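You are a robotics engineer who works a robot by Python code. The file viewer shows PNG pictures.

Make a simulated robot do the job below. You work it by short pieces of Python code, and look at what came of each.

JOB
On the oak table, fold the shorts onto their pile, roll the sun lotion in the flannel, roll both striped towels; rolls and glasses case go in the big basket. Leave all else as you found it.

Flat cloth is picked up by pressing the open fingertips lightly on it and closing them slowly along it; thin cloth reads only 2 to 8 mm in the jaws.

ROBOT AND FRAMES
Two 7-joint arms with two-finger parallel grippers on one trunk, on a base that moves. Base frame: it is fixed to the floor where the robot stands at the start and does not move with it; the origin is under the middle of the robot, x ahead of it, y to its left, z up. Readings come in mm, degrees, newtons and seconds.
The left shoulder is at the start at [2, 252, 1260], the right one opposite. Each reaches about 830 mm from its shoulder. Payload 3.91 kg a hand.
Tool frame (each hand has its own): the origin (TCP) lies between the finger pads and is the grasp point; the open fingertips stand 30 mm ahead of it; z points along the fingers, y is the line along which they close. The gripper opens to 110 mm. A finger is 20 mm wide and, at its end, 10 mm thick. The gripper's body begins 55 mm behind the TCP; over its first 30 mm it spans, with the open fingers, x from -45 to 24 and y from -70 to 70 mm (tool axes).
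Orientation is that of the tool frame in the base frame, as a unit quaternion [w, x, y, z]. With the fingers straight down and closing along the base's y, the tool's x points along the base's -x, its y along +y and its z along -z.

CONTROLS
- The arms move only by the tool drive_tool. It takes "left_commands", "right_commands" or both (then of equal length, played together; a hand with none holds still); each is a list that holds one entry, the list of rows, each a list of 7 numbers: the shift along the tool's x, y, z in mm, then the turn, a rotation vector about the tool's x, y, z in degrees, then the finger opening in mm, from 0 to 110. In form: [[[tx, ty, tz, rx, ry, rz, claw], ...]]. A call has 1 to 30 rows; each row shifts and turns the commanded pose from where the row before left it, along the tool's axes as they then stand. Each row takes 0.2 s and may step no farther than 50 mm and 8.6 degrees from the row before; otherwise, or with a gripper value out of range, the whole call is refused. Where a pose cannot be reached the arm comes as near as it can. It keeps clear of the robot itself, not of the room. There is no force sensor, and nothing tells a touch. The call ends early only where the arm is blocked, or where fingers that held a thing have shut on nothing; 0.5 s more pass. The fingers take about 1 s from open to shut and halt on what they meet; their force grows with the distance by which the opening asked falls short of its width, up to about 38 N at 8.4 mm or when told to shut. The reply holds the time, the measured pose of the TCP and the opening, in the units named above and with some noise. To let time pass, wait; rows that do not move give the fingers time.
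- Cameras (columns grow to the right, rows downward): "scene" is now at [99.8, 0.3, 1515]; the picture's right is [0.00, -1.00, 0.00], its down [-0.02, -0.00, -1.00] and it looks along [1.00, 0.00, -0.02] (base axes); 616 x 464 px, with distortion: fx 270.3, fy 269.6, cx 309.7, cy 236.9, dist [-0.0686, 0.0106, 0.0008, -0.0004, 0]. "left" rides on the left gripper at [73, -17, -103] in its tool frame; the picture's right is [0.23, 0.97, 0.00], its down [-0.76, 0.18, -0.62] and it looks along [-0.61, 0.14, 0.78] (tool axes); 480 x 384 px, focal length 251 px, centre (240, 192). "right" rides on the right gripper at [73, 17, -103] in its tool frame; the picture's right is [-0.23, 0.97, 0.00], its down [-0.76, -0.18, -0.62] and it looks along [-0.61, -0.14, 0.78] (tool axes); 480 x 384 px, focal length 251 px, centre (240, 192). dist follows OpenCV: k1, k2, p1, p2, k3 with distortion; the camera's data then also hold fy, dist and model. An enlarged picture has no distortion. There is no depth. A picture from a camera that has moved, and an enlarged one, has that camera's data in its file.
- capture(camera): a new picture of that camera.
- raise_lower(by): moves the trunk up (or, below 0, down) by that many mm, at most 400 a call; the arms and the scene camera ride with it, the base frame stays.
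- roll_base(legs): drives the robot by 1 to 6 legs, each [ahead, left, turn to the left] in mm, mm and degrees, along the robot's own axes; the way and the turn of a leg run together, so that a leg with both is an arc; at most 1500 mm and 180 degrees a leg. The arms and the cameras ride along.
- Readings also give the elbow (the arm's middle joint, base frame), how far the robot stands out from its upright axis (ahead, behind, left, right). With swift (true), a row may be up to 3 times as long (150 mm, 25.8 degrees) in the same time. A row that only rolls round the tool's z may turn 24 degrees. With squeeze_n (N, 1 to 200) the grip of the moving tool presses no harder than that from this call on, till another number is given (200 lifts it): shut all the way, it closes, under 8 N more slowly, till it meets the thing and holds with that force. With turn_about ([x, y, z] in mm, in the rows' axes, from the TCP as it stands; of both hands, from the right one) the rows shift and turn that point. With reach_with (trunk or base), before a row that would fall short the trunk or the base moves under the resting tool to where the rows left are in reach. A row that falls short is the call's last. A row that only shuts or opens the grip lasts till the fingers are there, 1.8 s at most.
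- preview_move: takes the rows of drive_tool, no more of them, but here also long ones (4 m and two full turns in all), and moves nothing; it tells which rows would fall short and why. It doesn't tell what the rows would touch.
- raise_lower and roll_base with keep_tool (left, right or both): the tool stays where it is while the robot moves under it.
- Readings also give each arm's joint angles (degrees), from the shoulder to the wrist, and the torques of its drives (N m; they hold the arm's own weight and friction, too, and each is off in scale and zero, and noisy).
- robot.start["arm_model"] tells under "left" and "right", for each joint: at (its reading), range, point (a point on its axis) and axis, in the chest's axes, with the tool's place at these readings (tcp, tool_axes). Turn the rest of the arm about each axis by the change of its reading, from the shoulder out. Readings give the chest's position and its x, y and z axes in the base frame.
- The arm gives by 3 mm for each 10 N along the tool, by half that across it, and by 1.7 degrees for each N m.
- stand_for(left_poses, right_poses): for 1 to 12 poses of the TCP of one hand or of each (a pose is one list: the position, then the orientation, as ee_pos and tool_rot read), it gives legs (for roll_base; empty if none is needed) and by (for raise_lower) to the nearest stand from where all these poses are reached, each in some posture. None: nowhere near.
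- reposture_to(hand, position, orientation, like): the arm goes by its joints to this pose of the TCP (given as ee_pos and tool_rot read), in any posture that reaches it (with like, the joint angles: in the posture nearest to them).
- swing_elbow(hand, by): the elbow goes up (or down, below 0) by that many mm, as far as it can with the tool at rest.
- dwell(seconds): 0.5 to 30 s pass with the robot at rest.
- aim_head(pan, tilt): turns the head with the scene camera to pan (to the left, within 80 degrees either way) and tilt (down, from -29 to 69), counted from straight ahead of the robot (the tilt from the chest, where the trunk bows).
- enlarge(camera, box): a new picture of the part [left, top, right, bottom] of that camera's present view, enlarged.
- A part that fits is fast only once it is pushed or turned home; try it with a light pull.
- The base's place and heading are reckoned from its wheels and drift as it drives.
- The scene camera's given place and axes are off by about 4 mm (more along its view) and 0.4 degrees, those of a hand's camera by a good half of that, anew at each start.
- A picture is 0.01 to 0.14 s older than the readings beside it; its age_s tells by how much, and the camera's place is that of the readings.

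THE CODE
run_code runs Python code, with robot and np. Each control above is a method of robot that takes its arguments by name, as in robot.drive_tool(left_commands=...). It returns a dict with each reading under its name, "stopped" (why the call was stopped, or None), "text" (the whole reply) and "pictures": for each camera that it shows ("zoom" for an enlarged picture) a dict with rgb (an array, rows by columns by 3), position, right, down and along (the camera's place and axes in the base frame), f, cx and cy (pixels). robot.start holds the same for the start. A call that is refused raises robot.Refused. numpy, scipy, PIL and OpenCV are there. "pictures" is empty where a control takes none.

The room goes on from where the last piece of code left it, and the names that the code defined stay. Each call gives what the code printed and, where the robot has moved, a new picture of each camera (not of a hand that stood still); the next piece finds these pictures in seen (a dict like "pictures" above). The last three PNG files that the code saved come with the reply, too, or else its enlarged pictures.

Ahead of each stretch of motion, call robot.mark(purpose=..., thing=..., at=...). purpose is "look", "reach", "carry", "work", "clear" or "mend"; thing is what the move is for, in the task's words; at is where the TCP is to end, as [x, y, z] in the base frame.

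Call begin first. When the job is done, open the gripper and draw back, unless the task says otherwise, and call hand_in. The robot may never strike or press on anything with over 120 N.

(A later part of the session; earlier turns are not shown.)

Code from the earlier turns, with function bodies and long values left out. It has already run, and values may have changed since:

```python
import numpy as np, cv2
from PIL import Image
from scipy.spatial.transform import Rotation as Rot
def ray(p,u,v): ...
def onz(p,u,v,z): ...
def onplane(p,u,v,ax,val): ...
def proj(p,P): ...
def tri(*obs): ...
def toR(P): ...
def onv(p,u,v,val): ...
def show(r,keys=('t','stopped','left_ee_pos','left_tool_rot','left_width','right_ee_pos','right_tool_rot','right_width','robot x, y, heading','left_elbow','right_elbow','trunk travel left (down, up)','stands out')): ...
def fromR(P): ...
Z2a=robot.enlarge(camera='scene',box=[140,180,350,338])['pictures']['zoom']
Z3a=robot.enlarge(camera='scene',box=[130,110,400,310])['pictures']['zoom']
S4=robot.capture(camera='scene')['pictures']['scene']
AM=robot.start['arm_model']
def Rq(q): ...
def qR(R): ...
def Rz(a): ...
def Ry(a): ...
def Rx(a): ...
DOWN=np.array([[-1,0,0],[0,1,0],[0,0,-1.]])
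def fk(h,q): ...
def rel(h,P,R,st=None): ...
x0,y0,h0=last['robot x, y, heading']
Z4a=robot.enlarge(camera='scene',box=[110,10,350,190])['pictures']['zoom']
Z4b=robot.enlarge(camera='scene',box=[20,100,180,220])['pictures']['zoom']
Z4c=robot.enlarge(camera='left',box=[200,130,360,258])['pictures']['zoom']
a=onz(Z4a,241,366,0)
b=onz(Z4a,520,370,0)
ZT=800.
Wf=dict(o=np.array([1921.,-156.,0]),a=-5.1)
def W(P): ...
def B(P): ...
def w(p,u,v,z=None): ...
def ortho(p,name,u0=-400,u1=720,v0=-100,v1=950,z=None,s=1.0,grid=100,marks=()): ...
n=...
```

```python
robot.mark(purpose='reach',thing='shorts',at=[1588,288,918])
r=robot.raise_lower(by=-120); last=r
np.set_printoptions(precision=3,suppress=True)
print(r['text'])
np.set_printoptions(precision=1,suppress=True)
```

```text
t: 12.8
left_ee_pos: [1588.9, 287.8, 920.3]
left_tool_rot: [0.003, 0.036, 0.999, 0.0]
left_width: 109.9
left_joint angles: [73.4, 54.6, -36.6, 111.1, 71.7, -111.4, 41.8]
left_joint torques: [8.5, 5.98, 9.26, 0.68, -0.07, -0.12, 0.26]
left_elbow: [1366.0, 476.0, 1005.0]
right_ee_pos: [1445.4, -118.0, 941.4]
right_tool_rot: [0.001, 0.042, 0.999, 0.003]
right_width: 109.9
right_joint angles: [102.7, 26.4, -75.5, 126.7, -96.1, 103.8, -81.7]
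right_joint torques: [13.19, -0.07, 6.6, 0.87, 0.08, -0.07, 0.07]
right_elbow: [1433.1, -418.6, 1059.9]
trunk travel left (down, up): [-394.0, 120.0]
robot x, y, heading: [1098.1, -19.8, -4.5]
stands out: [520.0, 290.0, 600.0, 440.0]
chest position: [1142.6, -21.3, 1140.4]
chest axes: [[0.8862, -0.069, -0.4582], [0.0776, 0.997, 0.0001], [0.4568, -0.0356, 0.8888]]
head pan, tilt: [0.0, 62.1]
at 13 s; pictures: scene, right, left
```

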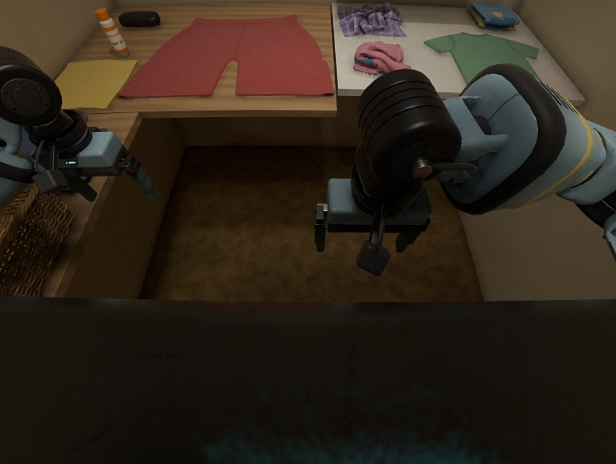

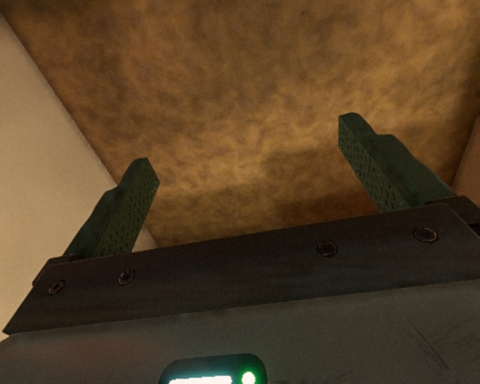

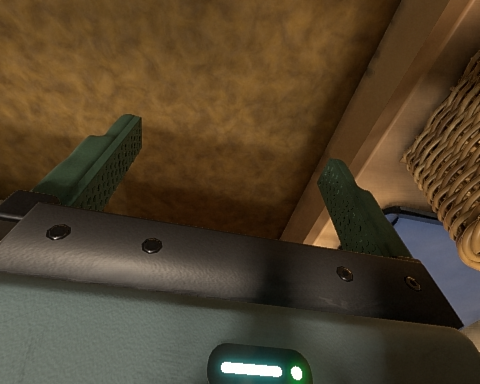

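```python
S5=seen['scene']
print({k:np.round(v,3) for k,v in S5.items() if k in('position','along')})
from scipy.optimize import least_squares
def fkfast(h,q):
    m=AMN[h];R=np.eye(3);t=np.zeros(3);pts=np.zeros((7,3))
    for i in range(7):
        p=m['point'][i];pts[i]=R@p+t
        a=np.radians(q[i]-m['at'][i]);K=m['K'][i]
        Ri=np.eye(3)+np.sin(a)*K+(1-np.cos(a))*m['K2'][i]
        t=t+R@(p-Ri@p);R=R@Ri
    return R@m['tcp']+t,R@m['T'],pts
AMN={}
for h in AM:
    m=AM[h];ax=np.array(m['axis']);ax/=np.linalg.norm(ax,axis=1)[:,None]
    K=[np.array([[0,-a[2],a[1]],[a[2],0,-a[0]],[-a[1],a[0],0]]) for a in ax]
    AMN[h]=dict(point=np.array(m['point']),at=np.array(m['at']),K=K,K2=[k@k for k in K],tcp=np.array(m['tcp']),T=Rot.from_matrix(np.array(m['tool_axes']).T).as_matrix(),rng=np.array(m['range']))
def chestW(st):
    return W(st['chest position']),Rz(Wf['a']).T@np.array(st['chest axes']).T
def chest_at(u,v,hd,ahead=45,z=1140,pitch=27.3):
    return np.array([u,v,z])+Rz(hd)@np.array([ahead,0,0]),Rz(hd)@Ry(pitch)
def ik(h,P,R,ch,q0,ez=None,lim=3):
    cp,CR=ch;Pc=CR.T@(np.array(P)-cp);Rc=CR.T@R;rg=AMN[h]['rng'];q0=np.clip(np.array(q0,float),rg[:,0]+lim+.1,rg[:,1]-lim-.1)
    def f(q):
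        p,Rr,pts=fkfast(h,q);E=Rc.T@Rr
        e=np.degrees(Rot.from_matrix(E).as_rotvec())
        ex=[0.05*((cp+CR@pts[3])[2]-ez)] if ez is not None else []
        return np.r_[p-Pc,3*e,0.01*(q-q0),ex]
    s=least_squares(f,q0,bounds=(rg[:,0]+lim,rg[:,1]-lim),max_nfev=60)
    p,Rr,pts=fkfast(h,s.x)
    return s.x,float(np.linalg.norm(s.fun[:6])),cp+CR@pts[3],cp+CR@pts[5]
def ori(yaw=0,tilt=0,az=None,roll=0):
    """tool down, camera on the side opposite to heading yaw; fingers leaned by tilt towards azimuth az"""
    az=yaw if az is None else az
    return Rz(az)@Ry(-tilt)@Rz(-az)@Rz(yaw)@DOWN@Rz(roll)
ql=last['left_joint angles'];qr=last['right_joint angles']
print('elbow W',W(last['left_elbow']))
for hd,u,v in [(30,-170,260),(40,-170,260),(40,-220,260),(50,-200,220)]:
    ch=chest_at(u,v,hd)
    for t in (15,30):
        print(hd,u,v,'R far',t,*ik('right',[510,520,830],ori(20,t),ch,qr,ez=1100))
    print('   L near',*ik('left',[110,625,830],ori(0,0),ch,ql,ez=1100))
    print('   L near90',*ik('left',[90,620,830],ori(90,0),ch,ql,ez=1100))
```

```text
{'position': array([1276.3,  -31.8, 1283.8]), 'along': array([ 0.5, -0. , -0.9])}
elbow W [-609.   580.2 1005. ]
30 -170 260 R far 15 [ 113.9   -2.2 -123.7   27.7  -71.2   60.2 -139.6] 0.05721239691611395 [ 277.3  271.  1094.6] [ 463.7  503.1 1013.5]
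30 -170 260 R far 30 [ 113.8    8.7 -113.3   53.4 -107.8   53.8 -112.2] 0.0074629169251297384 [ 309.2  219.3 1098.9] [420.8 487.5 994.5]
   L near [ 111.8   42.9 -103.8  117.    78.2  -76.4   46. ] 0.0023876735518031825 [-117.6  818.2 1098.4] [ 110.1  625.  1020. ]
   L near90 [ 111.7   45.  -104.4  121.3   76.8  -76.5  138.3] 0.0056078582612455255 [-129.3  822.6 1098.2] [  90.1  620.1 1020. ]
40 -170 260 R far 15 [ 113.    23.3 -105.8   56.8  -96.8   64.7 -122.1] 0.006933447440237399 [ 349.5  229.6 1099. ] [ 463.8  503.2 1013.5]
40 -170 260 R far 30 [ 113.2   27.9 -108.2   71.4 -118.3   59.4 -102.7] 0.0033371600067188846 [ 358.4  204.  1099.3] [420.8 487.5 994.5]
   L near [ 112.6   28.8 -103.7  106.9   81.2  -76.    39.7] 0.0023856048304412513 [-137.4  792.  1098.6] [ 110.1  625.  1020. ]
   L near90 [ 112.5   31.1 -104.1  111.6   79.8  -76.2  132.2] 0.004977358369153161 [-149.9  797.8 1098.5] [  90.1  620.1 1020. ]
40 -220 260 R far 15 [ 113.6   15.4 -115.3   35.1  -80.4   60.7 -138.5] 0.024506597161494784 [ 280.3  269.5 1097.1] [ 463.8  503.2 1013.5]
40 -220 260 R far 30 [ 113.5   24.5 -111.    57.3 -109.8   53.3 -113.8] 0.006039909967425731 [ 302.2  222.4 1099. ] [420.8 487.5 994.5]
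   L near [ 112.7   21.5 -103.1   95.2   84.3  -75.8   35. ] 0.002790381349487176 [-150.5  770.8 1098.5] [ 110.  625. 1020.]
   L near90 [ 112.7   24.  -103.3  100.4   82.9  -75.9  127.8] 0.004501011471892733 [-162.9  778.6 1098.5] [  90.1  620.1 1020. ]
50 -200 220 R far 15 [ 112.7   32.4 -105.5   54.2  -95.4   64.2 -124. ] 0.007490857042089114 [ 340.8  233.3 1098.9] [ 463.8  503.2 1013.5]
50 -200 220 R far 30 [ 112.7   37.3 -107.6   69.4 -117.3   58.6 -104.1] 0.003447569053612133 [ 350.8  205.7 1099.3] [420.8 487.5 994.5]
   L near [ 112.9   12.8 -103.2   84.6   86.9  -75.5   22.6] 0.003791628640828019 [-175.7  711.6 1098.4] [ 110.  625. 1020.]
   L near90 [ 112.8   15.9 -103.2   90.3   85.5  -75.6  115.5] 0.003915583916459676 [-191.   720.7 1098.4] [  90.   620.1 1020. ]
at 13 s; pictures: none, as the robot has not moved
```

```python
from scipy.spatial.transform import Slerp
from scipy.interpolate import PchipInterpolator
CMD={}
def poseW(h,st=None):
    st=st or last
    return W(st[h+'_ee_pos']),Rz(Wf['a']).T@Rq(st[h+'_tool_rot'])
def baseW(st=None):
    st=st or last;x,y,h=st['robot x, y, heading'];p=W([x,y,0]);return p[0],p[1],h-Wf['a']
GR={'left':110.,'right':110.}
def path(h,wps,ns,start=None,smooth=True):
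    p0,R0=start or poseW(h);Ps=[p0];Rs=[R0];Gs=[GR[h]]
    for wp in wps:
        P,R,g=(list(wp)+[None,None])[:3]
        Ps.append(Ps[-1] if P is None else np.array(P,float));Rs.append(Rs[-1] if R is None else R);Gs.append(Gs[-1] if g is None else g)
    T=np.r_[0,np.cumsum(ns)];t=np.arange(T[-1]+1)
    Ps=np.array(Ps)
    P=PchipInterpolator(T,Ps)(t) if smooth and len(T)>2 else np.stack([np.interp(t,T,Ps[:,i]) for i in range(3)],1)
    R=Slerp(T,Rot.from_matrix(np.array(Rs)))(t).as_matrix();G=np.interp(t,T,Gs)
    return P,R,G
def torows(P,R,G):
    return [[float(x) for x in np.r_[R[i].T@(P[i+1]-P[i]),np.degrees(Rot.from_matrix(R[i].T@R[i+1]).as_rotvec()),np.clip(G[i+1],0,110)]] for i in range(len(P)-1)]
def autons(hs,step,rstep):
    k=len(next(iter(hs.values())));ns=[1]*k
    for h,wps in hs.items():
        p,R=poseW(h)
        for i,wp in enumerate(wps):
            P,Rn=(list(wp)+[None])[:2];P=p if P is None else np.array(P,float);Rn=R if Rn is None else Rn
            ns[i]=max(ns[i],int(np.ceil(np.linalg.norm(P-p)/step)),int(np.ceil(np.degrees(Rot.from_matrix(R.T@Rn).magnitude())/rstep)));p,R=P,Rn
    return ns
def st(r=None):
    r=r or last
    for h in('left','right'):
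        p,R=poseW(h,r);print(f" {h}: p{p} z{np.round(R[:,2],2).tolist()} y{np.round(R[:,1],2).tolist()} w {r[h+'_width']} elbow{W(r[h+'_elbow'])} q{np.round(r[h+'_joint angles']).astype(int).tolist()}")
    print(' t',r['t'],'base',np.round(baseW(r),1),'chest z',r['chest position'][2],'stopped',r['stopped'])
def go(left=None,right=None,ns=None,step=38,rstep=8.2,preview=False,smooth=True,usecmd=False,quiet=False,**kw):
    global last
    hs={h:v for h,v in(('left',left),('right',right)) if v}
    ns=ns or autons(hs,step,rstep)
    while True:
        pa={h:path(h,v,ns,start=CMD.get(h) if usecmd else None,smooth=smooth) for h,v in hs.items()}
        rows={h:torows(*pa[h]) for h in hs}
        bad=[i for h in hs for i,r_ in enumerate(rows[h]) if np.linalg.norm(r_[:3])>49.5 or np.linalg.norm(r_[3:6])>8.55]
        if not bad or kw.get('swift'):break
        ns=list(ns);ns[int(np.searchsorted(np.cumsum(ns),bad[0],side='right'))]+=1
    N=sum(ns)
    if preview:
        k=int(np.ceil(N/30));idx=sorted(set(list(range(0,N+1,k))+[N]))
        o=robot.preview_move(**{h+'_commands':[torows(pa[h][0][idx],pa[h][1][idx],pa[h][2][idx])] for h in hs});print(ns,o['text']);return o
    for a in range(0,N,30):
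        r=robot.drive_tool(**{h+'_commands':[rows[h][a:a+30]] for h in hs},**kw);last=r
        if r['stopped']:print('STOPPED',r['text'][:400]);break
    for h in hs:
        CMD[h]=(pa[h][0][-1],pa[h][1][-1]);GR[h]=pa[h][2][-1]
        if not quiet: print(h,'err',poseW(h)[0]-CMD[h][0],round(np.degrees(Rot.from_matrix(CMD[h][1].T@poseW(h)[1]).magnitude()),1))
    if not quiet: st()
    return r
def mark(purpose,thing,P): robot.mark(purpose=purpose,thing=thing,at=[float(x) for x in B(P)])
st()
bu,bv,bh=baseW()
Pm=np.array([bu+470,bv-170,985]);Rm=ori(bh+165,22,az=bh+175)
ch=chestW(last)
for yaw in (90,165,-90,-195): print(yaw,ik('right',Pm,ori(bh+yaw,22,az=bh+175),ch,qr,ez=1100))
go(right=[(np.array([bu+420,bv-130,965]),ori(bh+85,10,az=175)),(Pm,Rm)],preview=True)
go(right=[(np.array([bu+420,bv-130,965]),ori(bh-95,10,az=175)),(Pm,Rm)],preview=True)
```

```text
left: p[-370.2  412.5  920.3] z[0.01, 0.0, -1.0] y[-0.02, 1.0, 0.0] w 109.9 elbow[-609.   580.2 1005. ] q[73, 55, -37, 111, 72, -111, 42]
 right: p[-477.1   -4.4  941.4] z[0.0, 0.01, -1.0] y[-0.0, 1.0, 0.01] w 109.9 elbow[-462.6 -304.9 1059.9] q[103, 26, -76, 127, -96, 104, -82]
 t 12.8 base [-831.7   62.5    0.6] chest z 1140.4 stopped None
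90 (array([ 103.9,   35.1,  -65.2,  107.3,  -79.3,  112. , -169. ]), 93.70216510661521, array([-481.7, -352.7, 1076.8]), array([-352. ,  -90.7, 1175.8]))
165 (array([ 166.1,   17. , -144. ,  140.4, -136.4,   32.3, -169. ]), 209.1902346045359, array([-534.7, -264.9, 1358.7]), array([-515.7,  -77.9, 1113.9]))
-90 (array([109.4,  35.1, -73.7,  93.5, -75. , 111.4, -27. ]), 0.0022300365067450113, array([-477.4, -351.2, 1100. ]), array([-290.8, -113.1, 1161.1]))
-195 (array([ 166.1,   17. , -144. ,  140.4, -136.4,   32.3, -169. ]), 209.19023451711988, array([-534.7, -264.9, 1358.7]), array([-515.7,  -77.9, 1113.9]))
[11, 10] right hand would fall short: row 10, 11, 12, 13, 14, 15, 16, 17, 18, 19, 20, 21 (row 10: joint 6, 7 at its end (1 is at the shoulder); short by 5.0 mm and 4.0 degrees; another posture of the arm reaches the last pose; with reach_with the robot looks for a place from which the rows are in reach)
[12, 13] every row is in reach
at 13 s; pictures: scene
```

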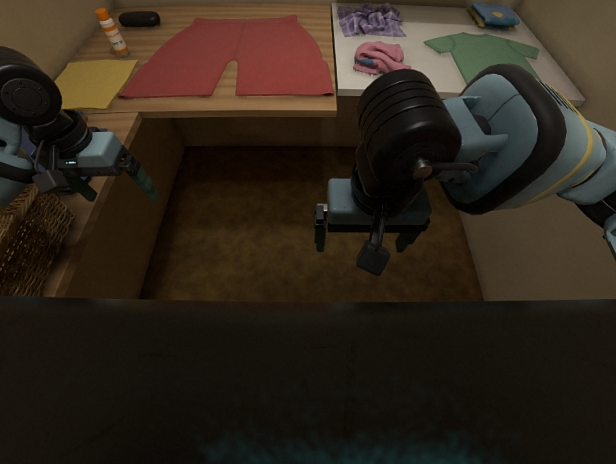

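```python
Pm=np.array([bu+470,bv-170,1000]);Rm=ori(bh-195,20,az=bh+175)
mark('look','own knee and trunk, to clear the table',Pm)
r=go(right=[(np.array([bu+420,bv-130,975]),ori(bh-97,8,az=175),70),(Pm,Rm,60)])
```

```text
right err [-0.4  1.4 -0.7] 0.5
 left: p[-370.5  412.3  918.5] z[0.01, -0.0, -1.0] y[-0.02, 1.0, -0.0] w 109.9 elbow[-609.   580.2 1005. ] q[73, 55, -37, 111, 72, -111, 42]
 right: p[-362.1 -106.1  999.3] z[-0.34, 0.02, -0.94] y[-0.24, -0.97, 0.07] w 60.9 elbow[-481.3 -357.  1163.9] q[124, 36, -91, 95, -67, 101, 75]
 t 18.2 base [-831.7   62.5    0.6] chest z 1141.2 stopped None
at 18 s; pictures: scene, right
```

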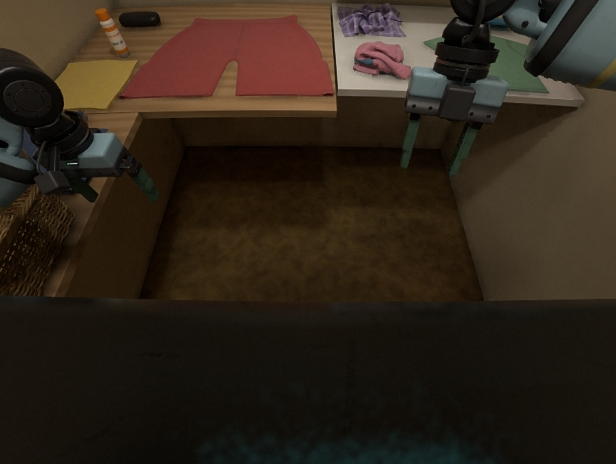

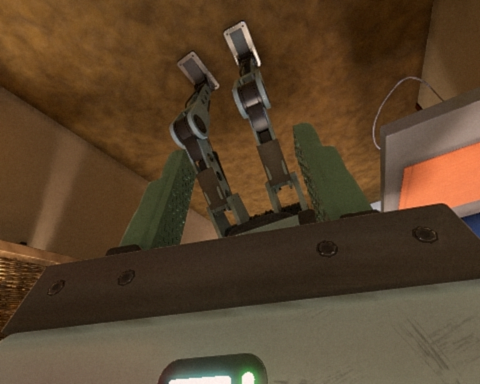

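```python
R5=seen['right']
Z=robot.enlarge(camera='right',box=[100,10,380,250])['pictures']['zoom']
def rob(P): 
    x,y,h=last['robot x, y, heading'];return Rz(h).T@(np.array(P)-[x,y,0])
print('toes',rob(onz(R5,186,60,10)),rob(onz(R5,234,26,10)))
for n,uv in dict(kneeL=(183,130),kneeR=(248,97),hipL=(232,220),hipR=(285,200),pelvis=(262,225)).items():
    o,d=ray(R5,*uv);o=rob(o);d=Rz(last['robot x, y, heading'][2]).T@d
    print(n,[ (o+d*(z-o[2])/d[2]).round() for z in (400,500,600,700,800,900)])
```

```text
toes [ 80.2 118.8  10. ] [  92.9 -117.6   10. ]
kneeL [array([ 68., 153., 400.]), array([142.,  99., 500.]), array([216.,  44., 600.]), array([290., -10., 700.]), array([364., -64., 800.]), array([ 438., -118.,  900.])]
kneeR [array([ 64., -96., 400.]), array([ 139., -113.,  500.]), array([ 214., -130.,  600.]), array([ 288., -148.,  700.]), array([ 363., -165.,  800.]), array([ 437., -182.,  900.])]
hipL [array([-650.,  344.,  400.]), array([-469.,  261.,  500.]), array([-288.,  179.,  600.]), array([-107.,   96.,  700.]), array([ 74.,  13., 800.]), array([254., -69., 900.])]
hipR [array([-641.,    8.,  400.]), array([-461.,  -25.,  500.]), array([-282.,  -58.,  600.]), array([-102.,  -90.,  700.]), array([  77., -123.,  800.]), array([ 257., -155.,  900.])]
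pelvis [array([-846.,  230.,  400.]), array([-636.,  164.,  500.]), array([-426.,   99.,  600.]), array([-216.,   33.,  700.]), array([ -6., -33., 800.]), array([204., -99., 900.])]
at 18 s; pictures: 058_zoom.png
```

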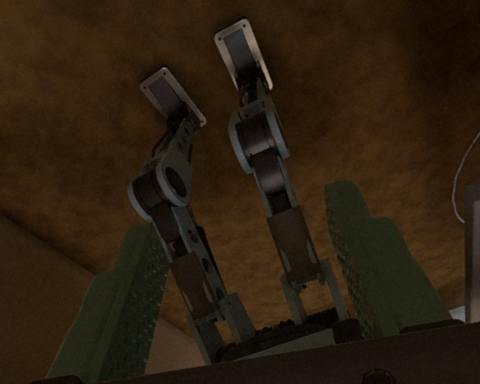

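```python
def reloc(P,R,tgt):
    """pose in W wanted when the base is at tgt=(u,v,h) -> pose now"""
    u,v,h=baseW();M=Rz(h-tgt[2])
    return np.array([u,v,0])+M@(np.array(P,float)-[tgt[0],tgt[1],0]),M@R
T1=(-205,255,42)
Lp=reloc([70,605,930],ori(0,0),T1);Rp=reloc([500,495,935],ori(180,18,az=0),T1)
ch=chest_at(*T1)
print(ik('left',[95,610,830],ori(0,0),ch,last['left_joint angles'],ez=1040))
print(ik('right',[520,500,830],ori(180,20,az=0),ch,last['right_joint angles'],ez=1100))
go(left=[(*Lp,55)],right=[(*Rp,55)],preview=True)
```

```text
(array([100.3,  23.4, -88.3, 100.9,  73.8, -88. ,  35.6]), 0.0017388982860545759, array([-171.1,  765.2, 1039.1]), array([  95.,  610., 1020.]))
(array([ 113.5,   23.8, -109.4,   50.7,  -99.5,   65.2,   75.3]), 0.002752640933624613, array([ 316.6,  239.6, 1099.9]), array([ 455. ,  499.9, 1008.5]))
[8] every row is in reach
at 18 s; pictures: scene
```

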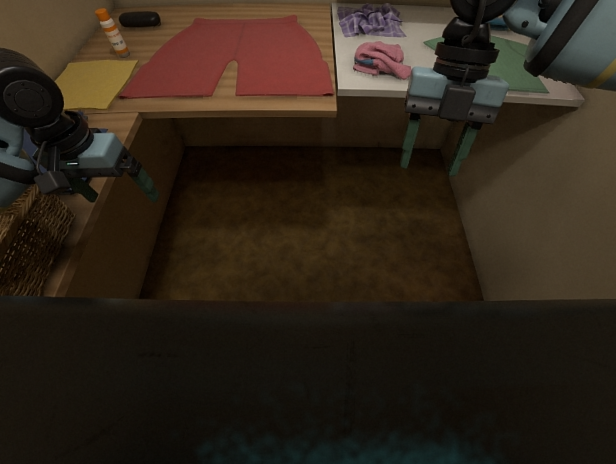

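```python
mark('reach','shorts',[70,605,930])
r=go(left=[(*Lp,55)],right=[(*Rp,55)],ns=[10])
def leg_to(tgt,frm=None,arc=True):
    u,v,h=frm or baseW();d=Rz(h).T@np.array([tgt[0]-u,tgt[1]-v,0]);t=tgt[2]-h
    if arc and abs(t)>1e-3:
        d=Rz(-t/2)@d/np.sinc(t/360)
    return [float(d[0]),float(d[1]),float(t)]
def drive(*tgts,**kw):
    global last
    frm=baseW();legs=[]
    for t in tgts: legs.append(leg_to(t,frm));frm=t
    t0=last['t'];r=robot.roll_base(legs=legs,**kw);last=r;print('legs',np.round(legs,1).tolist(),'took',round(r['t']-t0,1));st()
    if r['stopped']:print(r['text'][:400])
    return r
if W(last['left_elbow'])[1]<480:
    r=drive((-420,110,22))
```

```text
left err [-0.2 -0.1 -1.2] 0.3
right err [-0.2 -0.  -0.4] 0.3
 left: p[-394.2  143.1  928.8] z[0.0, 0.0, -1.0] y[0.66, 0.75, 0.0] w 54.8 elbow[-466.7  438.3 1066.8] q[104, 26, -77, 110, 81, -101, 40]
 right: p[-144.4 -223.7  934.6] z[0.23, -0.2, -0.95] y[-0.66, -0.75, 0.0] w 55.1 elbow[-462.  -323.4 1143.1] q[121, 30, -100, 62, -101, 80, 76]
 t 20.8 base [-831.8   62.6    0.6] chest z 1139.8 stopped None
legs [[415.5, -34.4, 21.4]] took 3.0
 left: p[-42.3 348.1 929. ] z[0.0, 0.0, -1.0] y[0.34, 0.94, 0.0] w 54.8 elbow[-219.9  594.9 1067.2] q[104, 26, -77, 110, 81, -101, 40]
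 right: p[325.5  99.4 934.8] z[0.29, -0.1, -0.95] y[-0.34, -0.94, -0.0] w 55.1 elbow[  67.2 -111.5 1144.2] q[121, 30, -100, 62, -101, 80, 76]
 t 23.8 base [-423.3  110.3   22.6] chest z 1140.0 stopped None
at 24 s; pictures: scene, right, left
```

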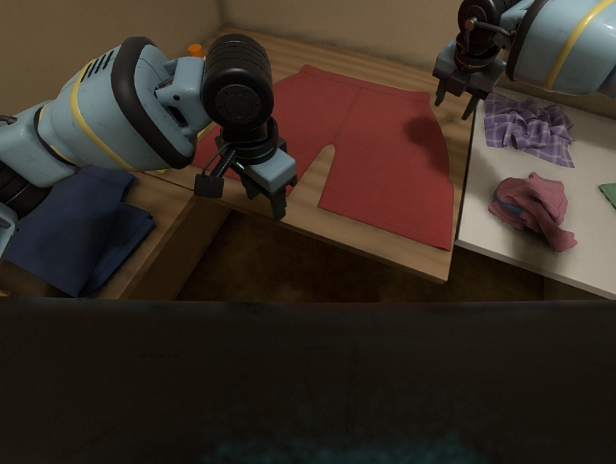

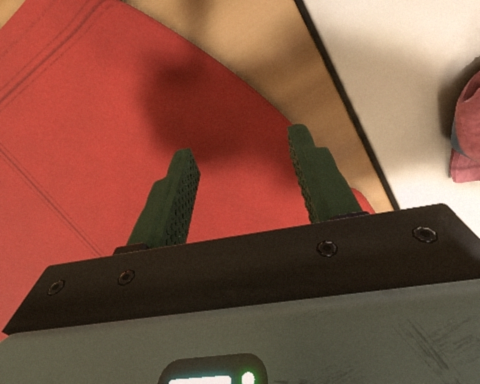

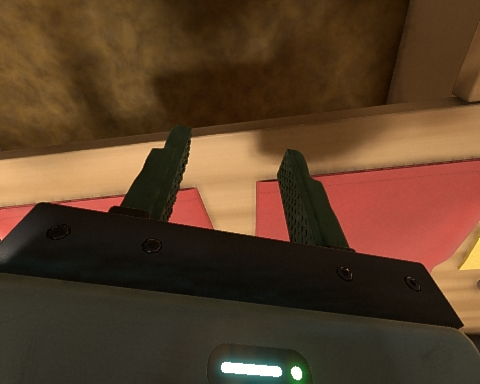

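```python
S6=seen['scene'];L6=seen['left'];R6=seen['right']
def zoom(cam,box): return robot.enlarge(camera=cam,box=box)['pictures']['zoom']
Za=zoom('scene',[290,170,470,305]);Zb=zoom('left',[170,140,290,236]);Zc=zoom('scene',[0,150,240,330])
```

```text
at 24 s; pictures: 064_zoom.png, 065_zoom.png, 066_zoom.png
```

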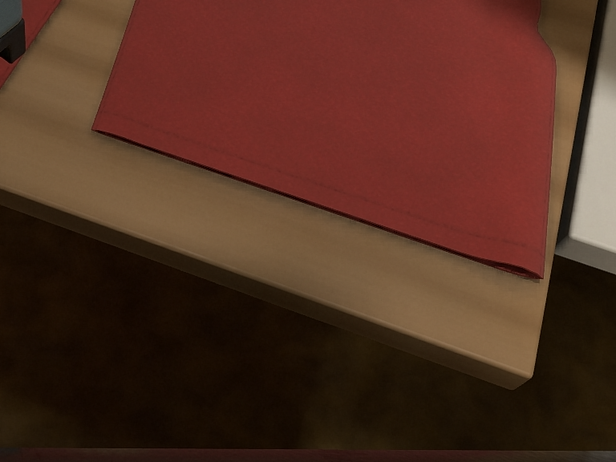

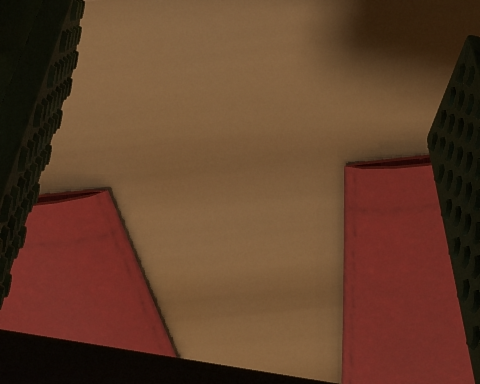

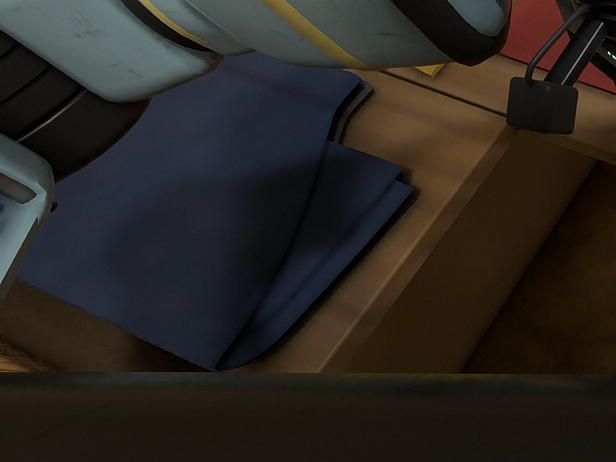

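```python
X,e=tri((Za,92,128),(Zb,108,190));print(W(X),e)
for z in(795,800,805):
    print(z,'fr',w(Za,533,377,z),'front edge',w(Za,0,188,z),'right edge',w(Za,590,0,z),'wing',w(Zc,318,372,z),w(Zc,508,128,z))
    print('  hems',w(Za,92,128,z+3),w(Zb,108,190,z+3),w(Zb,346,166,z+3),w(Za,543,279,z+3))
ortho(S6,'o1.png',u0=-400,u1=720,v1=980,v0=-60,s=0.85,z=805)
```

```text
[ 49.5 289.5 809.2] [1.4, 1.4]
795 fr [ -2.4  -0.7 795. ] front edge [ -4.2 330.1 795. ] right edge [297.7   5.3 795. ] wing [-275.8  564.4  795. ] [-17.  560.6 795. ]
  hems [ 58.4 292.5 798. ] [ 56.  286.2 798. ] [ 55.5 356.2 798. ] [ 60.1   4.4 798. ]
800 fr [ -5.    1.1 800. ] front edge [ -6.8 328.5 800. ] right edge [292.1   7.1 800. ] wing [-275.6  560.5  800. ] [-19.4 556.7 800. ]
  hems [ 55.2 291.3 803. ] [ 52.3 287.7 803. ] [ 51.8 356.2 803. ] [ 56.9   6.2 803. ]
805 fr [ -7.5   3.  805. ] front edge [ -9.3 327.  805. ] right edge [286.4   8.9 805. ] wing [-275.3  556.6  805. ] [-21.8 552.8 805. ]
  hems [ 52.  290.2 808. ] [ 48.6 289.2 808. ] [ 48.1 356.2 808. ] [ 53.6   8.  808. ]
at 24 s; pictures: o1.png
```

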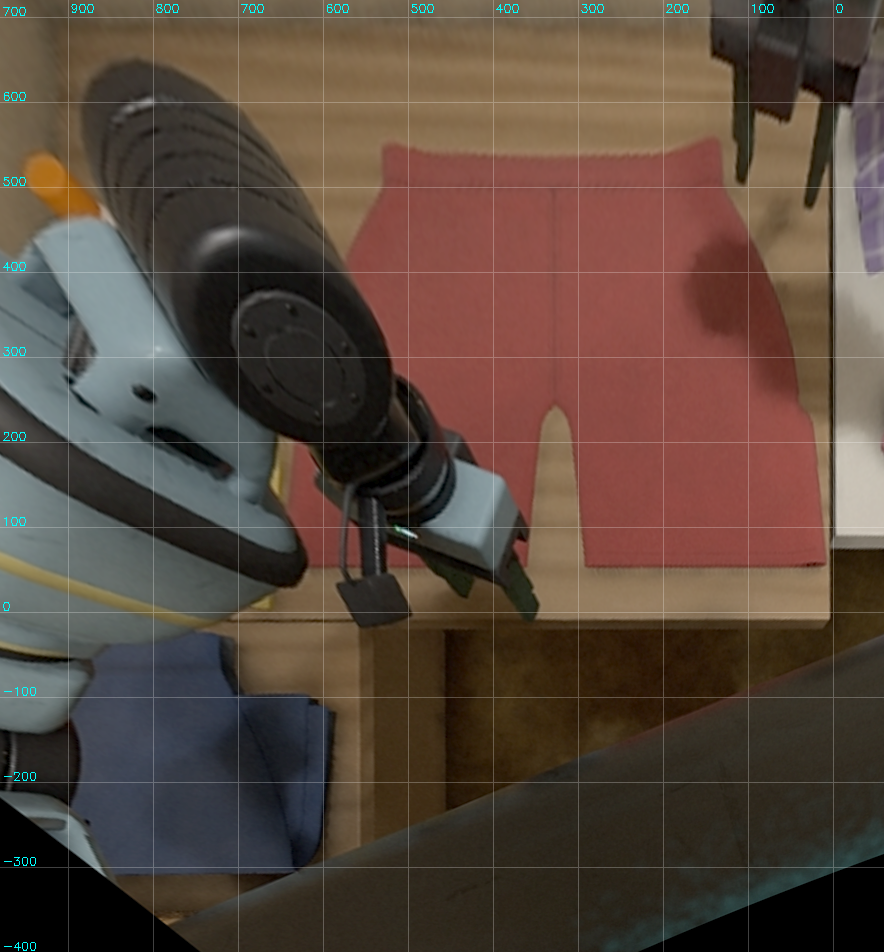

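```python
ZT=804.
def shiftW(du,dv,da=0):
    """the true origin is seen at (du,dv) and the true u axis turned by da in the present W"""
    Wf['o']=B([du,dv,0]);Wf['a']+=da
shiftW(-7,2.5)
mark('reach','shorts',[95,600,930])
r=drive((-182,245,42))
```

```text
legs [[272.6, -9.3, 19.4]] took 2.2
 left: p[101.1 593.  928.7] z[0.0, 0.0, -1.0] y[0.01, 1.0, 0.0] w 54.8 elbow[-148.2  768.8 1067.1] q[104, 26, -77, 110, 81, -101, 40]
 right: p[530.2 479.  934.5] z[0.31, -0.0, -0.95] y[-0.01, -1.0, 0.0] w 55.1 elbow[ 354.8  195.  1144. ] q[121, 30, -100, 62, -101, 80, 76]
 t 26.0 base [-179.4  244.2   41.7] chest z 1139.9 stopped None
at 26 s; pictures: scene, right, left
```

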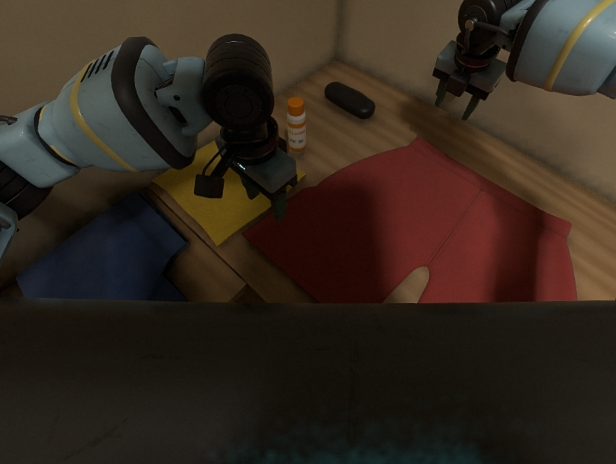

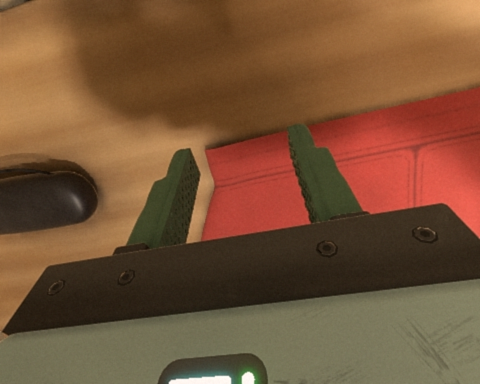

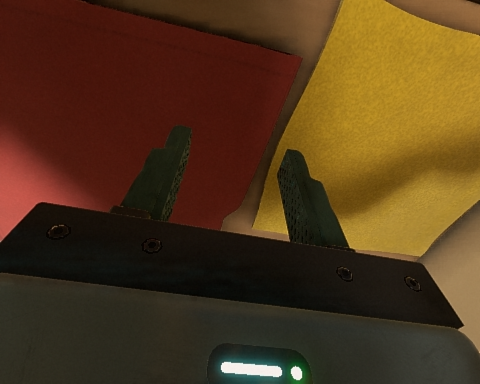

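```python
S7=seen['scene'];L7=seen['left'];R7=seen['right']
ortho(S7,'o1.png',u0=-300,u1=720,v1=950,v0=50,s=0.9,z=806)
ortho(L7,'o2.png',u0=-20,u1=320,v1=800,v0=450,s=2,z=808,grid=50)
ortho(R7,'o3.png',u0=350,u1=650,v1=650,v0=280,s=2,z=810,grid=50)
Za=zoom('scene',[390,110,470,170]);Zb=zoom('scene',[200,190,300,265])
print(W(tri((S7,416,136),(R7,205,150))[0]),W(tri((S7,243,235),(L7,302,57))[0]),W(tri((S7,305,175),(L7,253,229))[0]))
```

```text
[531.1 521.1 816.3] [ 56.5 633.  813.1] [253.4 644.2 812.3]
at 26 s; pictures: o1.png, o2.png, o3.png
```

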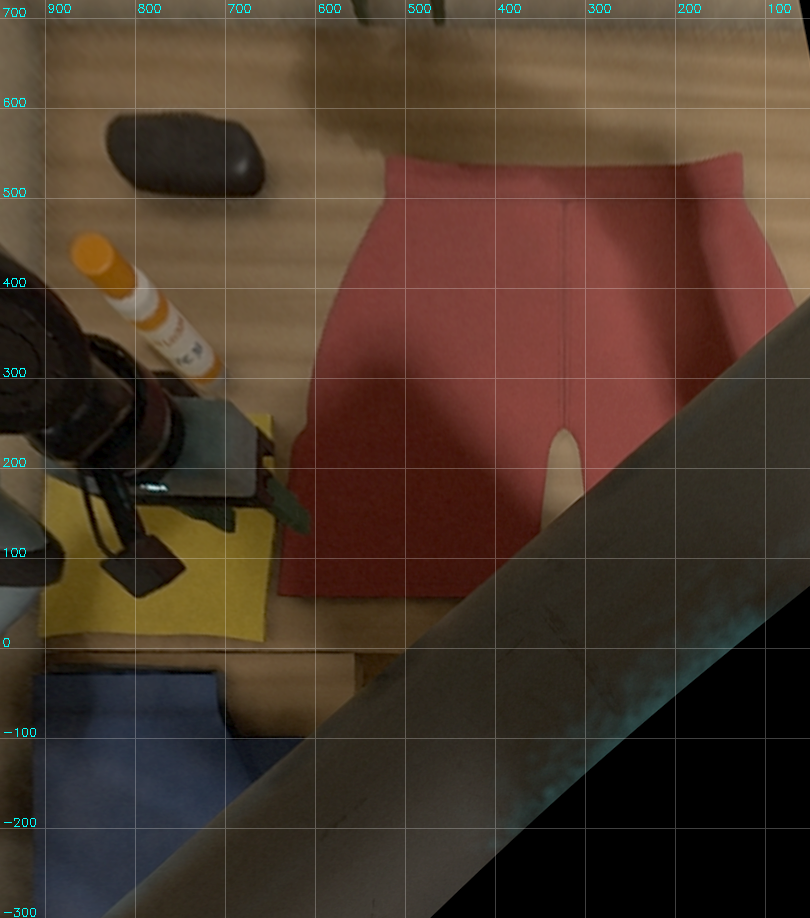

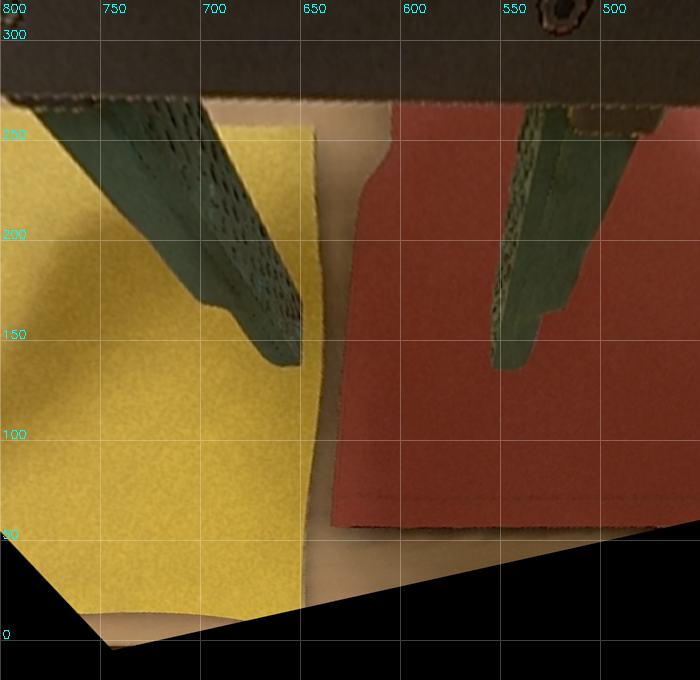

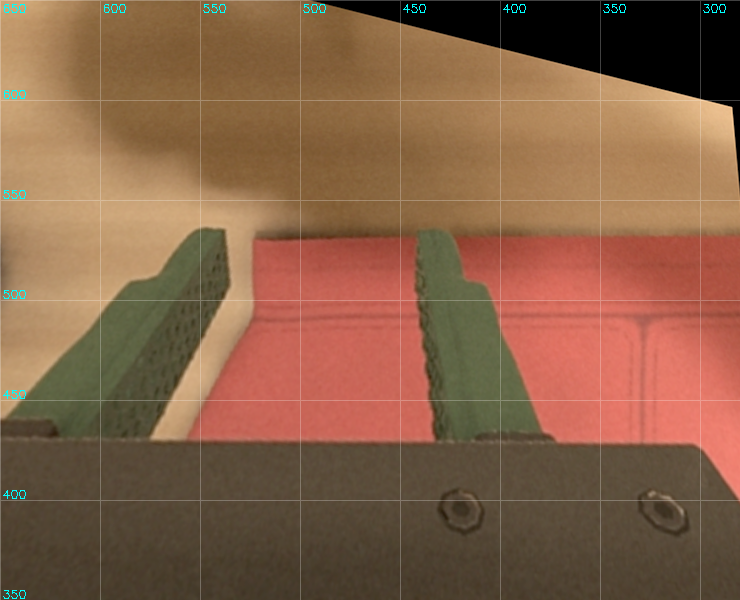

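```python
RL=ori(0,0);RR=ori(180,14,az=0)
mark('reach','shorts',[84,599,836])
r=go(left=[([84,599,860],RL,55),([84,599,839],RL,55)],right=[([510,500,862],RR,55),([510,500,840],RR,55)],ns=[3,3])
print(last['left_joint torques'],last['right_joint torques'])
```

```text
left err [-0.3 -0.1  0.4] 0.2
right err [-0.4 -0.3  0.2] 0.2
 left: p[ 83.7 598.9 839.4] z[-0.0, -0.0, -1.0] y[-0.0, 1.0, -0.0] w 54.8 elbow[-174.9  767.3 1020. ] q[95, 29, -82, 111, 71, -94, 38]
 right: p[509.6 499.7 840.2] z[0.24, 0.0, -0.97] y[-0.0, -1.0, -0.0] w 55.1 elbow[ 343.2  223.4 1093. ] q[111, 25, -100, 55, -101, 73, 76]
 t 27.7 base [-179.1  244.4   41.7] chest z 1139.9 stopped None
[11.07, 1.27, 9.68, 2.23, -0.19, -0.02, 0.26] [20.58, -0.51, 5.93, -0.63, -0.14, -0.09, 0.13]
at 28 s; pictures: scene, right, left
```

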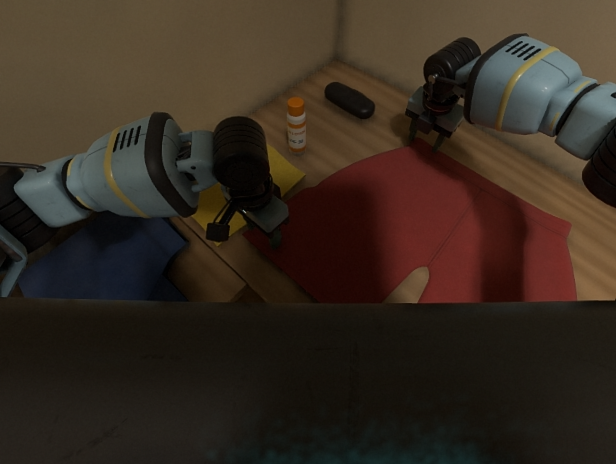

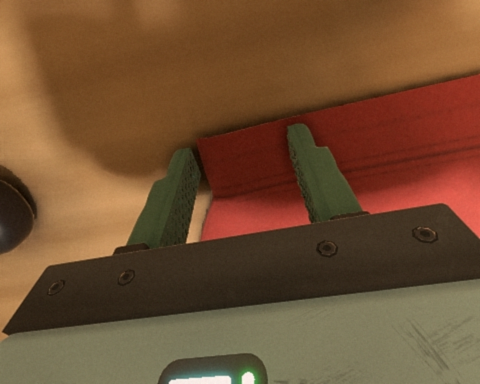

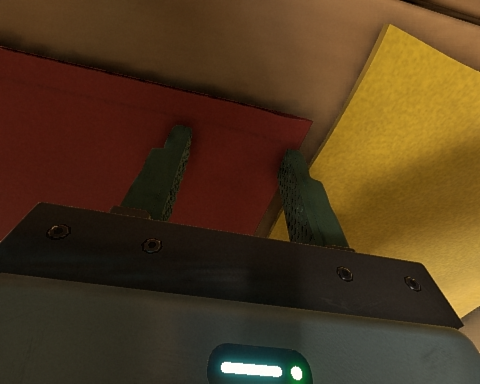

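```python
def tq(): print(last['left_joint torques'],last['right_joint torques'])
r=go(left=[([84,599,835],RL,55)],right=[([510,500,836],RR,55)],ns=[2]);tq()
```

```text
left err [-0.3 -0.1  0.7] 0.2
right err [ 0.4 -0.3  0.1] 0.4
 left: p[ 83.7 598.9 835.7] z[0.0, 0.0, -1.0] y[-0.0, 1.0, 0.0] w 54.8 elbow[-175.   766.2 1018. ] q[95, 29, -83, 110, 70, -93, 38]
 right: p[510.4 499.7 836.1] z[0.24, 0.0, -0.97] y[0.01, -1.0, -0.0] w 55.1 elbow[ 343.3  225.3 1091.1] q[111, 24, -100, 54, -101, 72, 75]
 t 28.4 base [-179.1  244.4   41.7] chest z 1139.9 stopped None
[10.77, 0.9, 9.39, 1.09, -0.23, -0.01, 0.21] [20.87, -0.42, 6.02, -0.72, 0.01, 0.01, 0.08]
at 28 s; pictures: scene, right, left
```

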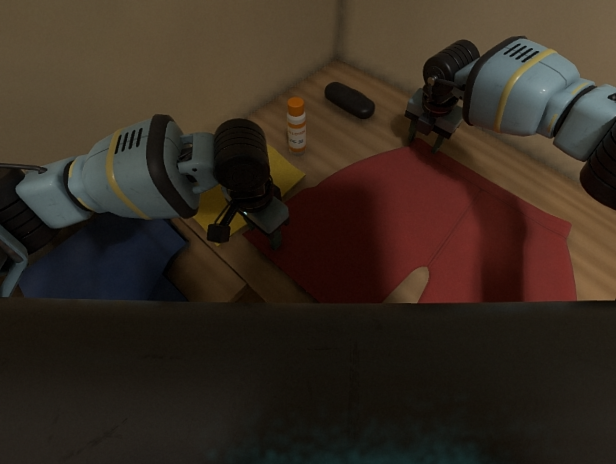

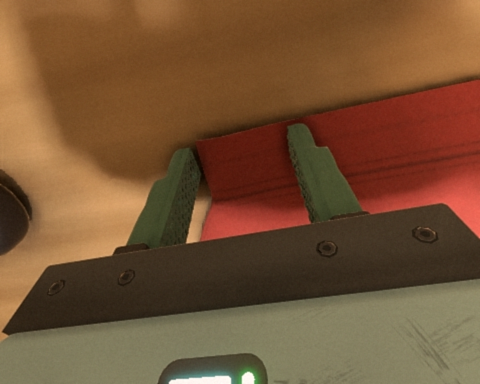

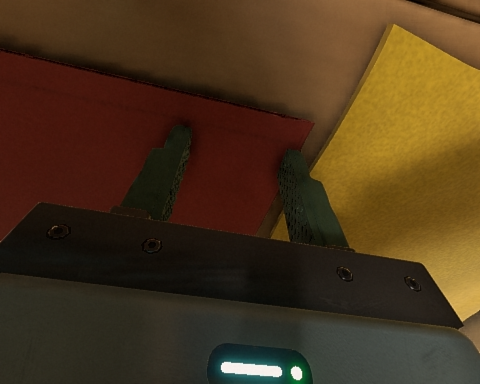

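```python
r=go(left=[([84,599,832],RL,55)],right=[([510,500,832.5],RR,55)],ns=[2]);tq()
```

```text
left err [-0.1  0.   2.3] 0.4
right err [-0.2  0.4  1.2] 0.4
 left: p[ 83.9 599.  834.3] z[0.0, -0.0, -1.0] y[0.01, 1.0, -0.0] w 54.8 elbow[-175.3  766.4 1017. ] q[95, 29, -83, 110, 70, -93, 38]
 right: p[509.8 500.4 833.7] z[0.25, -0.01, -0.97] y[-0.0, -1.0, 0.0] w 55.1 elbow[ 341.8  227.1 1090.1] q[111, 24, -100, 54, -102, 72, 76]
 t 29.1 base [-179.1  244.4   41.7] chest z 1140.0 stopped None
[9.37, 1.2, 7.55, -0.23, -0.33, 0.2, 0.18] [19.6, -0.68, 5.26, -0.39, 0.13, 0.11, 0.13]
at 29 s; pictures: scene
```

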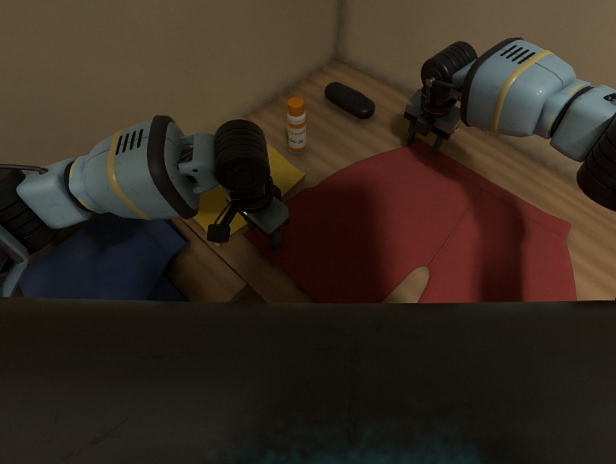

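```python
def grip(left=None,right=None,n=8,dz={},**kw):
    global last
    a={}
    for h,g in(('left',left),('right',right)):
        if g is None: continue
        R=poseW(h)[1];d=R.T@np.array([0,0,dz.get(h,0)/n])
        a[h+'_commands']=[[[*map(float,d),0,0,0,float(x)] for x in np.linspace(GR[h],g,n+1)[1:]]];GR[h]=g
    r=robot.drive_tool(**a,**kw);last=r;st();return r
mark('work','shorts',[84,599,834])
r=grip(0,0,n=12,dz={'right':-0.8});tq()
Za=zoom('left',[120,80,360,272]);Zb=zoom('right',[120,80,360,272])
```

```text
left: p[ 84.9 598.  834.3] z[0.01, -0.01, -1.0] y[0.01, 1.0, -0.01] w 10.1 elbow[-176.2  766.  1016.9] q[95, 29, -82, 110, 70, -93, 38]
 right: p[509.3 500.5 833.6] z[0.24, -0.0, -0.97] y[-0.0, -1.0, 0.0] w 8.7 elbow[ 342.   227.3 1089.1] q[111, 24, -100, 54, -101, 73, 75]
 t 38.7 base [-179.1  244.4   41.7] chest z 1139.9 stopped None
[9.46, 2.27, 7.26, 0.1, -0.23, -0.6, 0.23] [18.12, 0.3, 4.81, -0.67, -0.14, -0.24, 0.13]
at 39 s; pictures: scene, right, left, 078_zoom.png, 079_zoom.png
```

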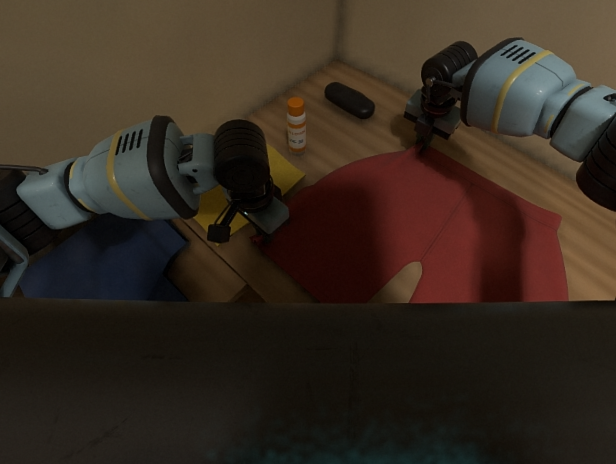

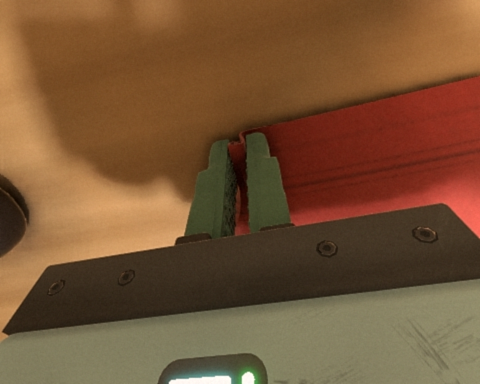

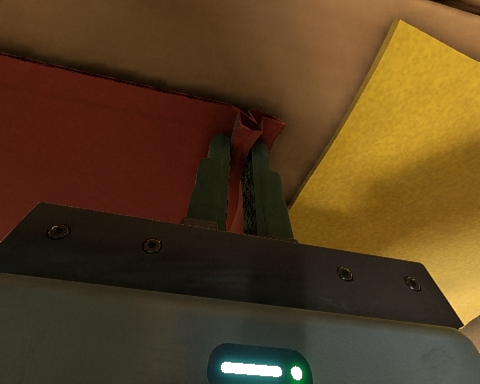

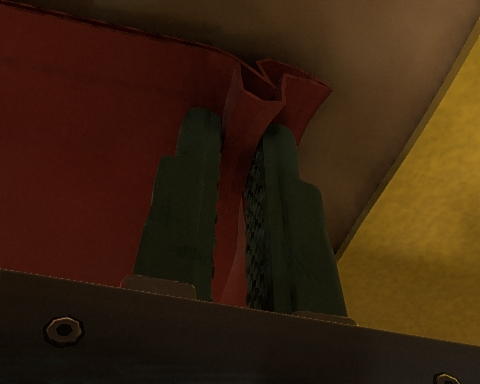

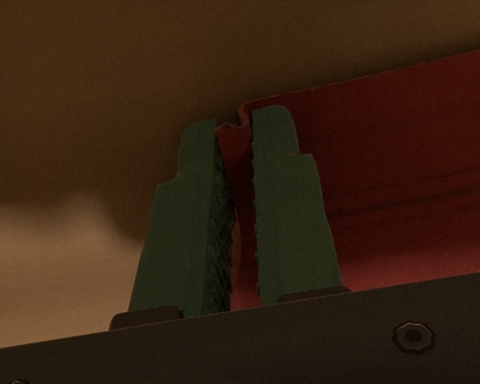

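```python
S8=seen['scene']
ortho(S8,'o1.png',u0=-50,u1=650,v1=750,v0=0,s=1.1,z=808,grid=50)
def tip(P,R): return np.array(P,float)-30*R[:,2]
def lean(R,a): return Rx(a)@R   # fingers swing towards +v
for base in [(-179,-200,42),(-179,-240,42),(-200,-220,48),(-179,-260,48)]:
  ch=chest_at(*base)
  for a in (40,50):
    Rl=lean(RL,a);Rr=lean(RR,a)
    print(base,a);print('  ',*ik('left',tip([84,103,818],Rl),Rl,ch,last['left_joint angles'],ez=1090))
    print('  ',*ik('right',tip([517,201,818],Rr),Rr,ch,last['right_joint angles'],ez=1060))
```

```text
(-179, -200, 42) 40
   [ 112.1   -0.6 -111.8  110.    64.7 -109.7   71.5] 0.002407837429490529 [ -34.8  227.1 1089.6] [ 84.1 -38.5 986.6]
   [104.9  21.  -94.7  47.4 -93.   33.5  74.7] 0.0022776514378034483 [ 330.3 -203.3 1059.6] [463.7  63.8 981.4]
(-179, -200, 42) 50
   [ 114.9   -8.4 -119.1  106.4   67.2 -112.    76.6] 0.042854302542932314 [ -10.   191.1 1102.8] [ 84.1 -65.6 959.4]
   [ 105.2   25.  -101.6   52.8  -85.7   18.7   74.8] 0.0046721773607354385 [ 339.9 -225.4 1059.2] [463.7  37.5 955.1]
(-179, -240, 42) 40
   [ 112.1    5.7 -111.4  111.1   61.  -108.6   66.4] 0.0021786766523511822 [ -58.3  215.3 1089.7] [ 84.1 -38.5 986.6]
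   [105.4   7.7 -98.1  25.2 -75.6  34.   58.4] 0.014679274287179815 [ 288.6 -178.6 1057.9] [463.7  63.8 981.4]
(-179, -240, 42) 50
   [ 114.2   -1.5 -118.4  108.    61.9 -112.    71.8] 0.03137828683471603 [ -31.7  184.5 1098.6] [ 84.1 -65.6 959.4]
   [ 105.9   14.4 -106.2   36.8  -63.3   19.5   56.8] 0.016660973303180553 [ 311.8 -211.  1057.2] [463.7  37.5 955.1]
(-200, -220, 48) 40
   [ 112.    -5.2 -110.7  100.9   61.3 -106.6   61. ] 0.002146535306675423 [ -83.8  199.2 1089.7] [ 84.1 -38.5 986.6]
   [104.4  26.8 -93.3  45.8 -90.7  33.5  71.9] 0.0026112520583488432 [ 323.1 -199.6 1059.6] [463.7  63.8 981.4]
(-200, -220, 48) 50
   [ 112.3  -11.1 -116.3   97.8   59.9 -111.4   64.6] 0.0026265200233303422 [ -64.5  171.7 1089.6] [ 84.1 -65.6 959.4]
   [ 104.5   30.8 -100.2   51.3  -81.3   18.8   70.3] 0.006052932452727072 [ 332.8 -222.  1059. ] [463.7  37.5 955.1]
(-179, -260, 48) 40
   [ 112.1    2.5 -110.8  106.1   58.1 -106.    58.9] 0.0019677958050474797 [ -92.7  192.6 1089.7] [ 84.1 -38.5 986.6]
   [105.1  18.5 -95.2  37.  -87.6  33.3  70.7] 0.004147668521540763 [ 320.  -198.  1059.4] [463.7  63.8 981.4]
(-179, -260, 48) 50
   [ 112.5   -3.4 -116.4  103.6   56.1 -111.1   63.2] 0.0024287887240975583 [ -70.   168.1 1089.6] [ 84.1 -65.6 959.4]
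   [ 105.4   23.5 -102.9   44.8  -79.7   18.5   71.9] 0.007096263816186121 [ 335.5 -223.5 1058.8] [463.7  37.5 955.1]
at 39 s; pictures: o1.png
```

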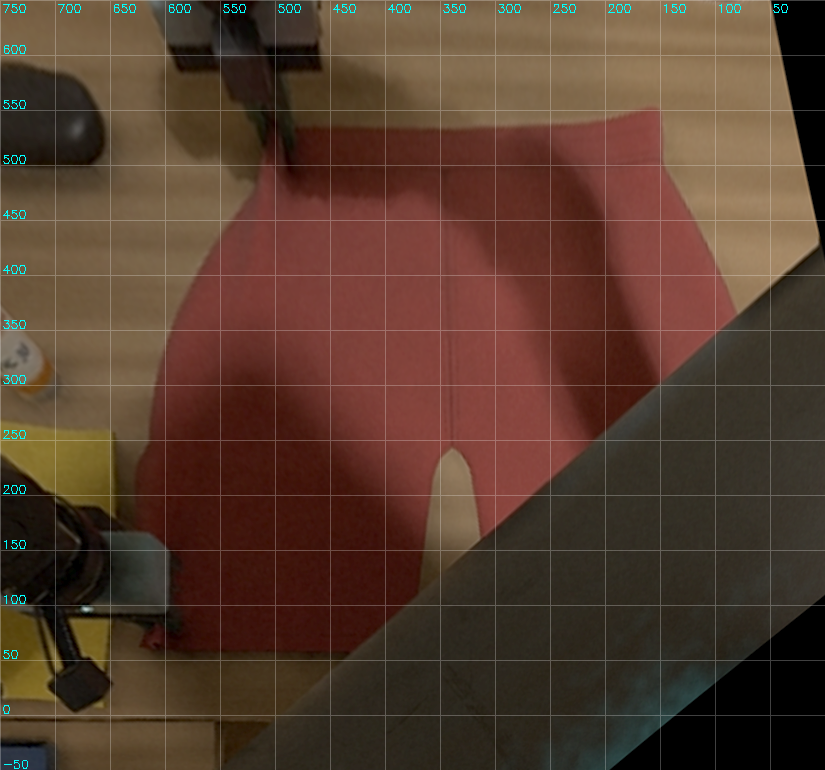

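```python
def T(P,R,g=None): return (tip(P,R),R,g)
Lw=[T([84,585,830],RL),T([84,545,892],lean(RL,7)),T([84,492,938],lean(RL,16))]
Rw=[T([517,495,818],lean(RR,4)),T([517,473,845],lean(RR,18)),T([517,445,866],lean(RR,35))]
o=go(left=Lw,right=Rw,ns=[2,4,4],preview=True)
if 'every row' in o['text']:
    mark('work','shorts',Lw[-1][0])
    r=go(left=Lw,right=Rw,ns=[2,4,4])
```

```text
[2, 4, 4] every row is in reach
left err [ 0.6 -0.2 -4. ] 0.4
right err [-0.7 -0.3 -2.1] 0.5
 left: p[ 84.6 483.5 962.8] z[-0.01, 0.28, -0.96] y[-0.0, 0.96, 0.28] w 9.3 elbow[ -56.8  702.7 1180. ] q[126, 6, -94, 117, 91, -98, 68]
 right: p[509.  428.  887.7] z[0.25, 0.56, -0.79] y[-0.0, -0.82, -0.58] w 8.4 elbow[ 361.1   35.1 1092.9] q[107, 58, -92, 92, -105, 43, 86]
 t 41.2 base [-179.1  244.3   41.7] chest z 1139.4 stopped None
at 41 s; pictures: scene, right, left
```

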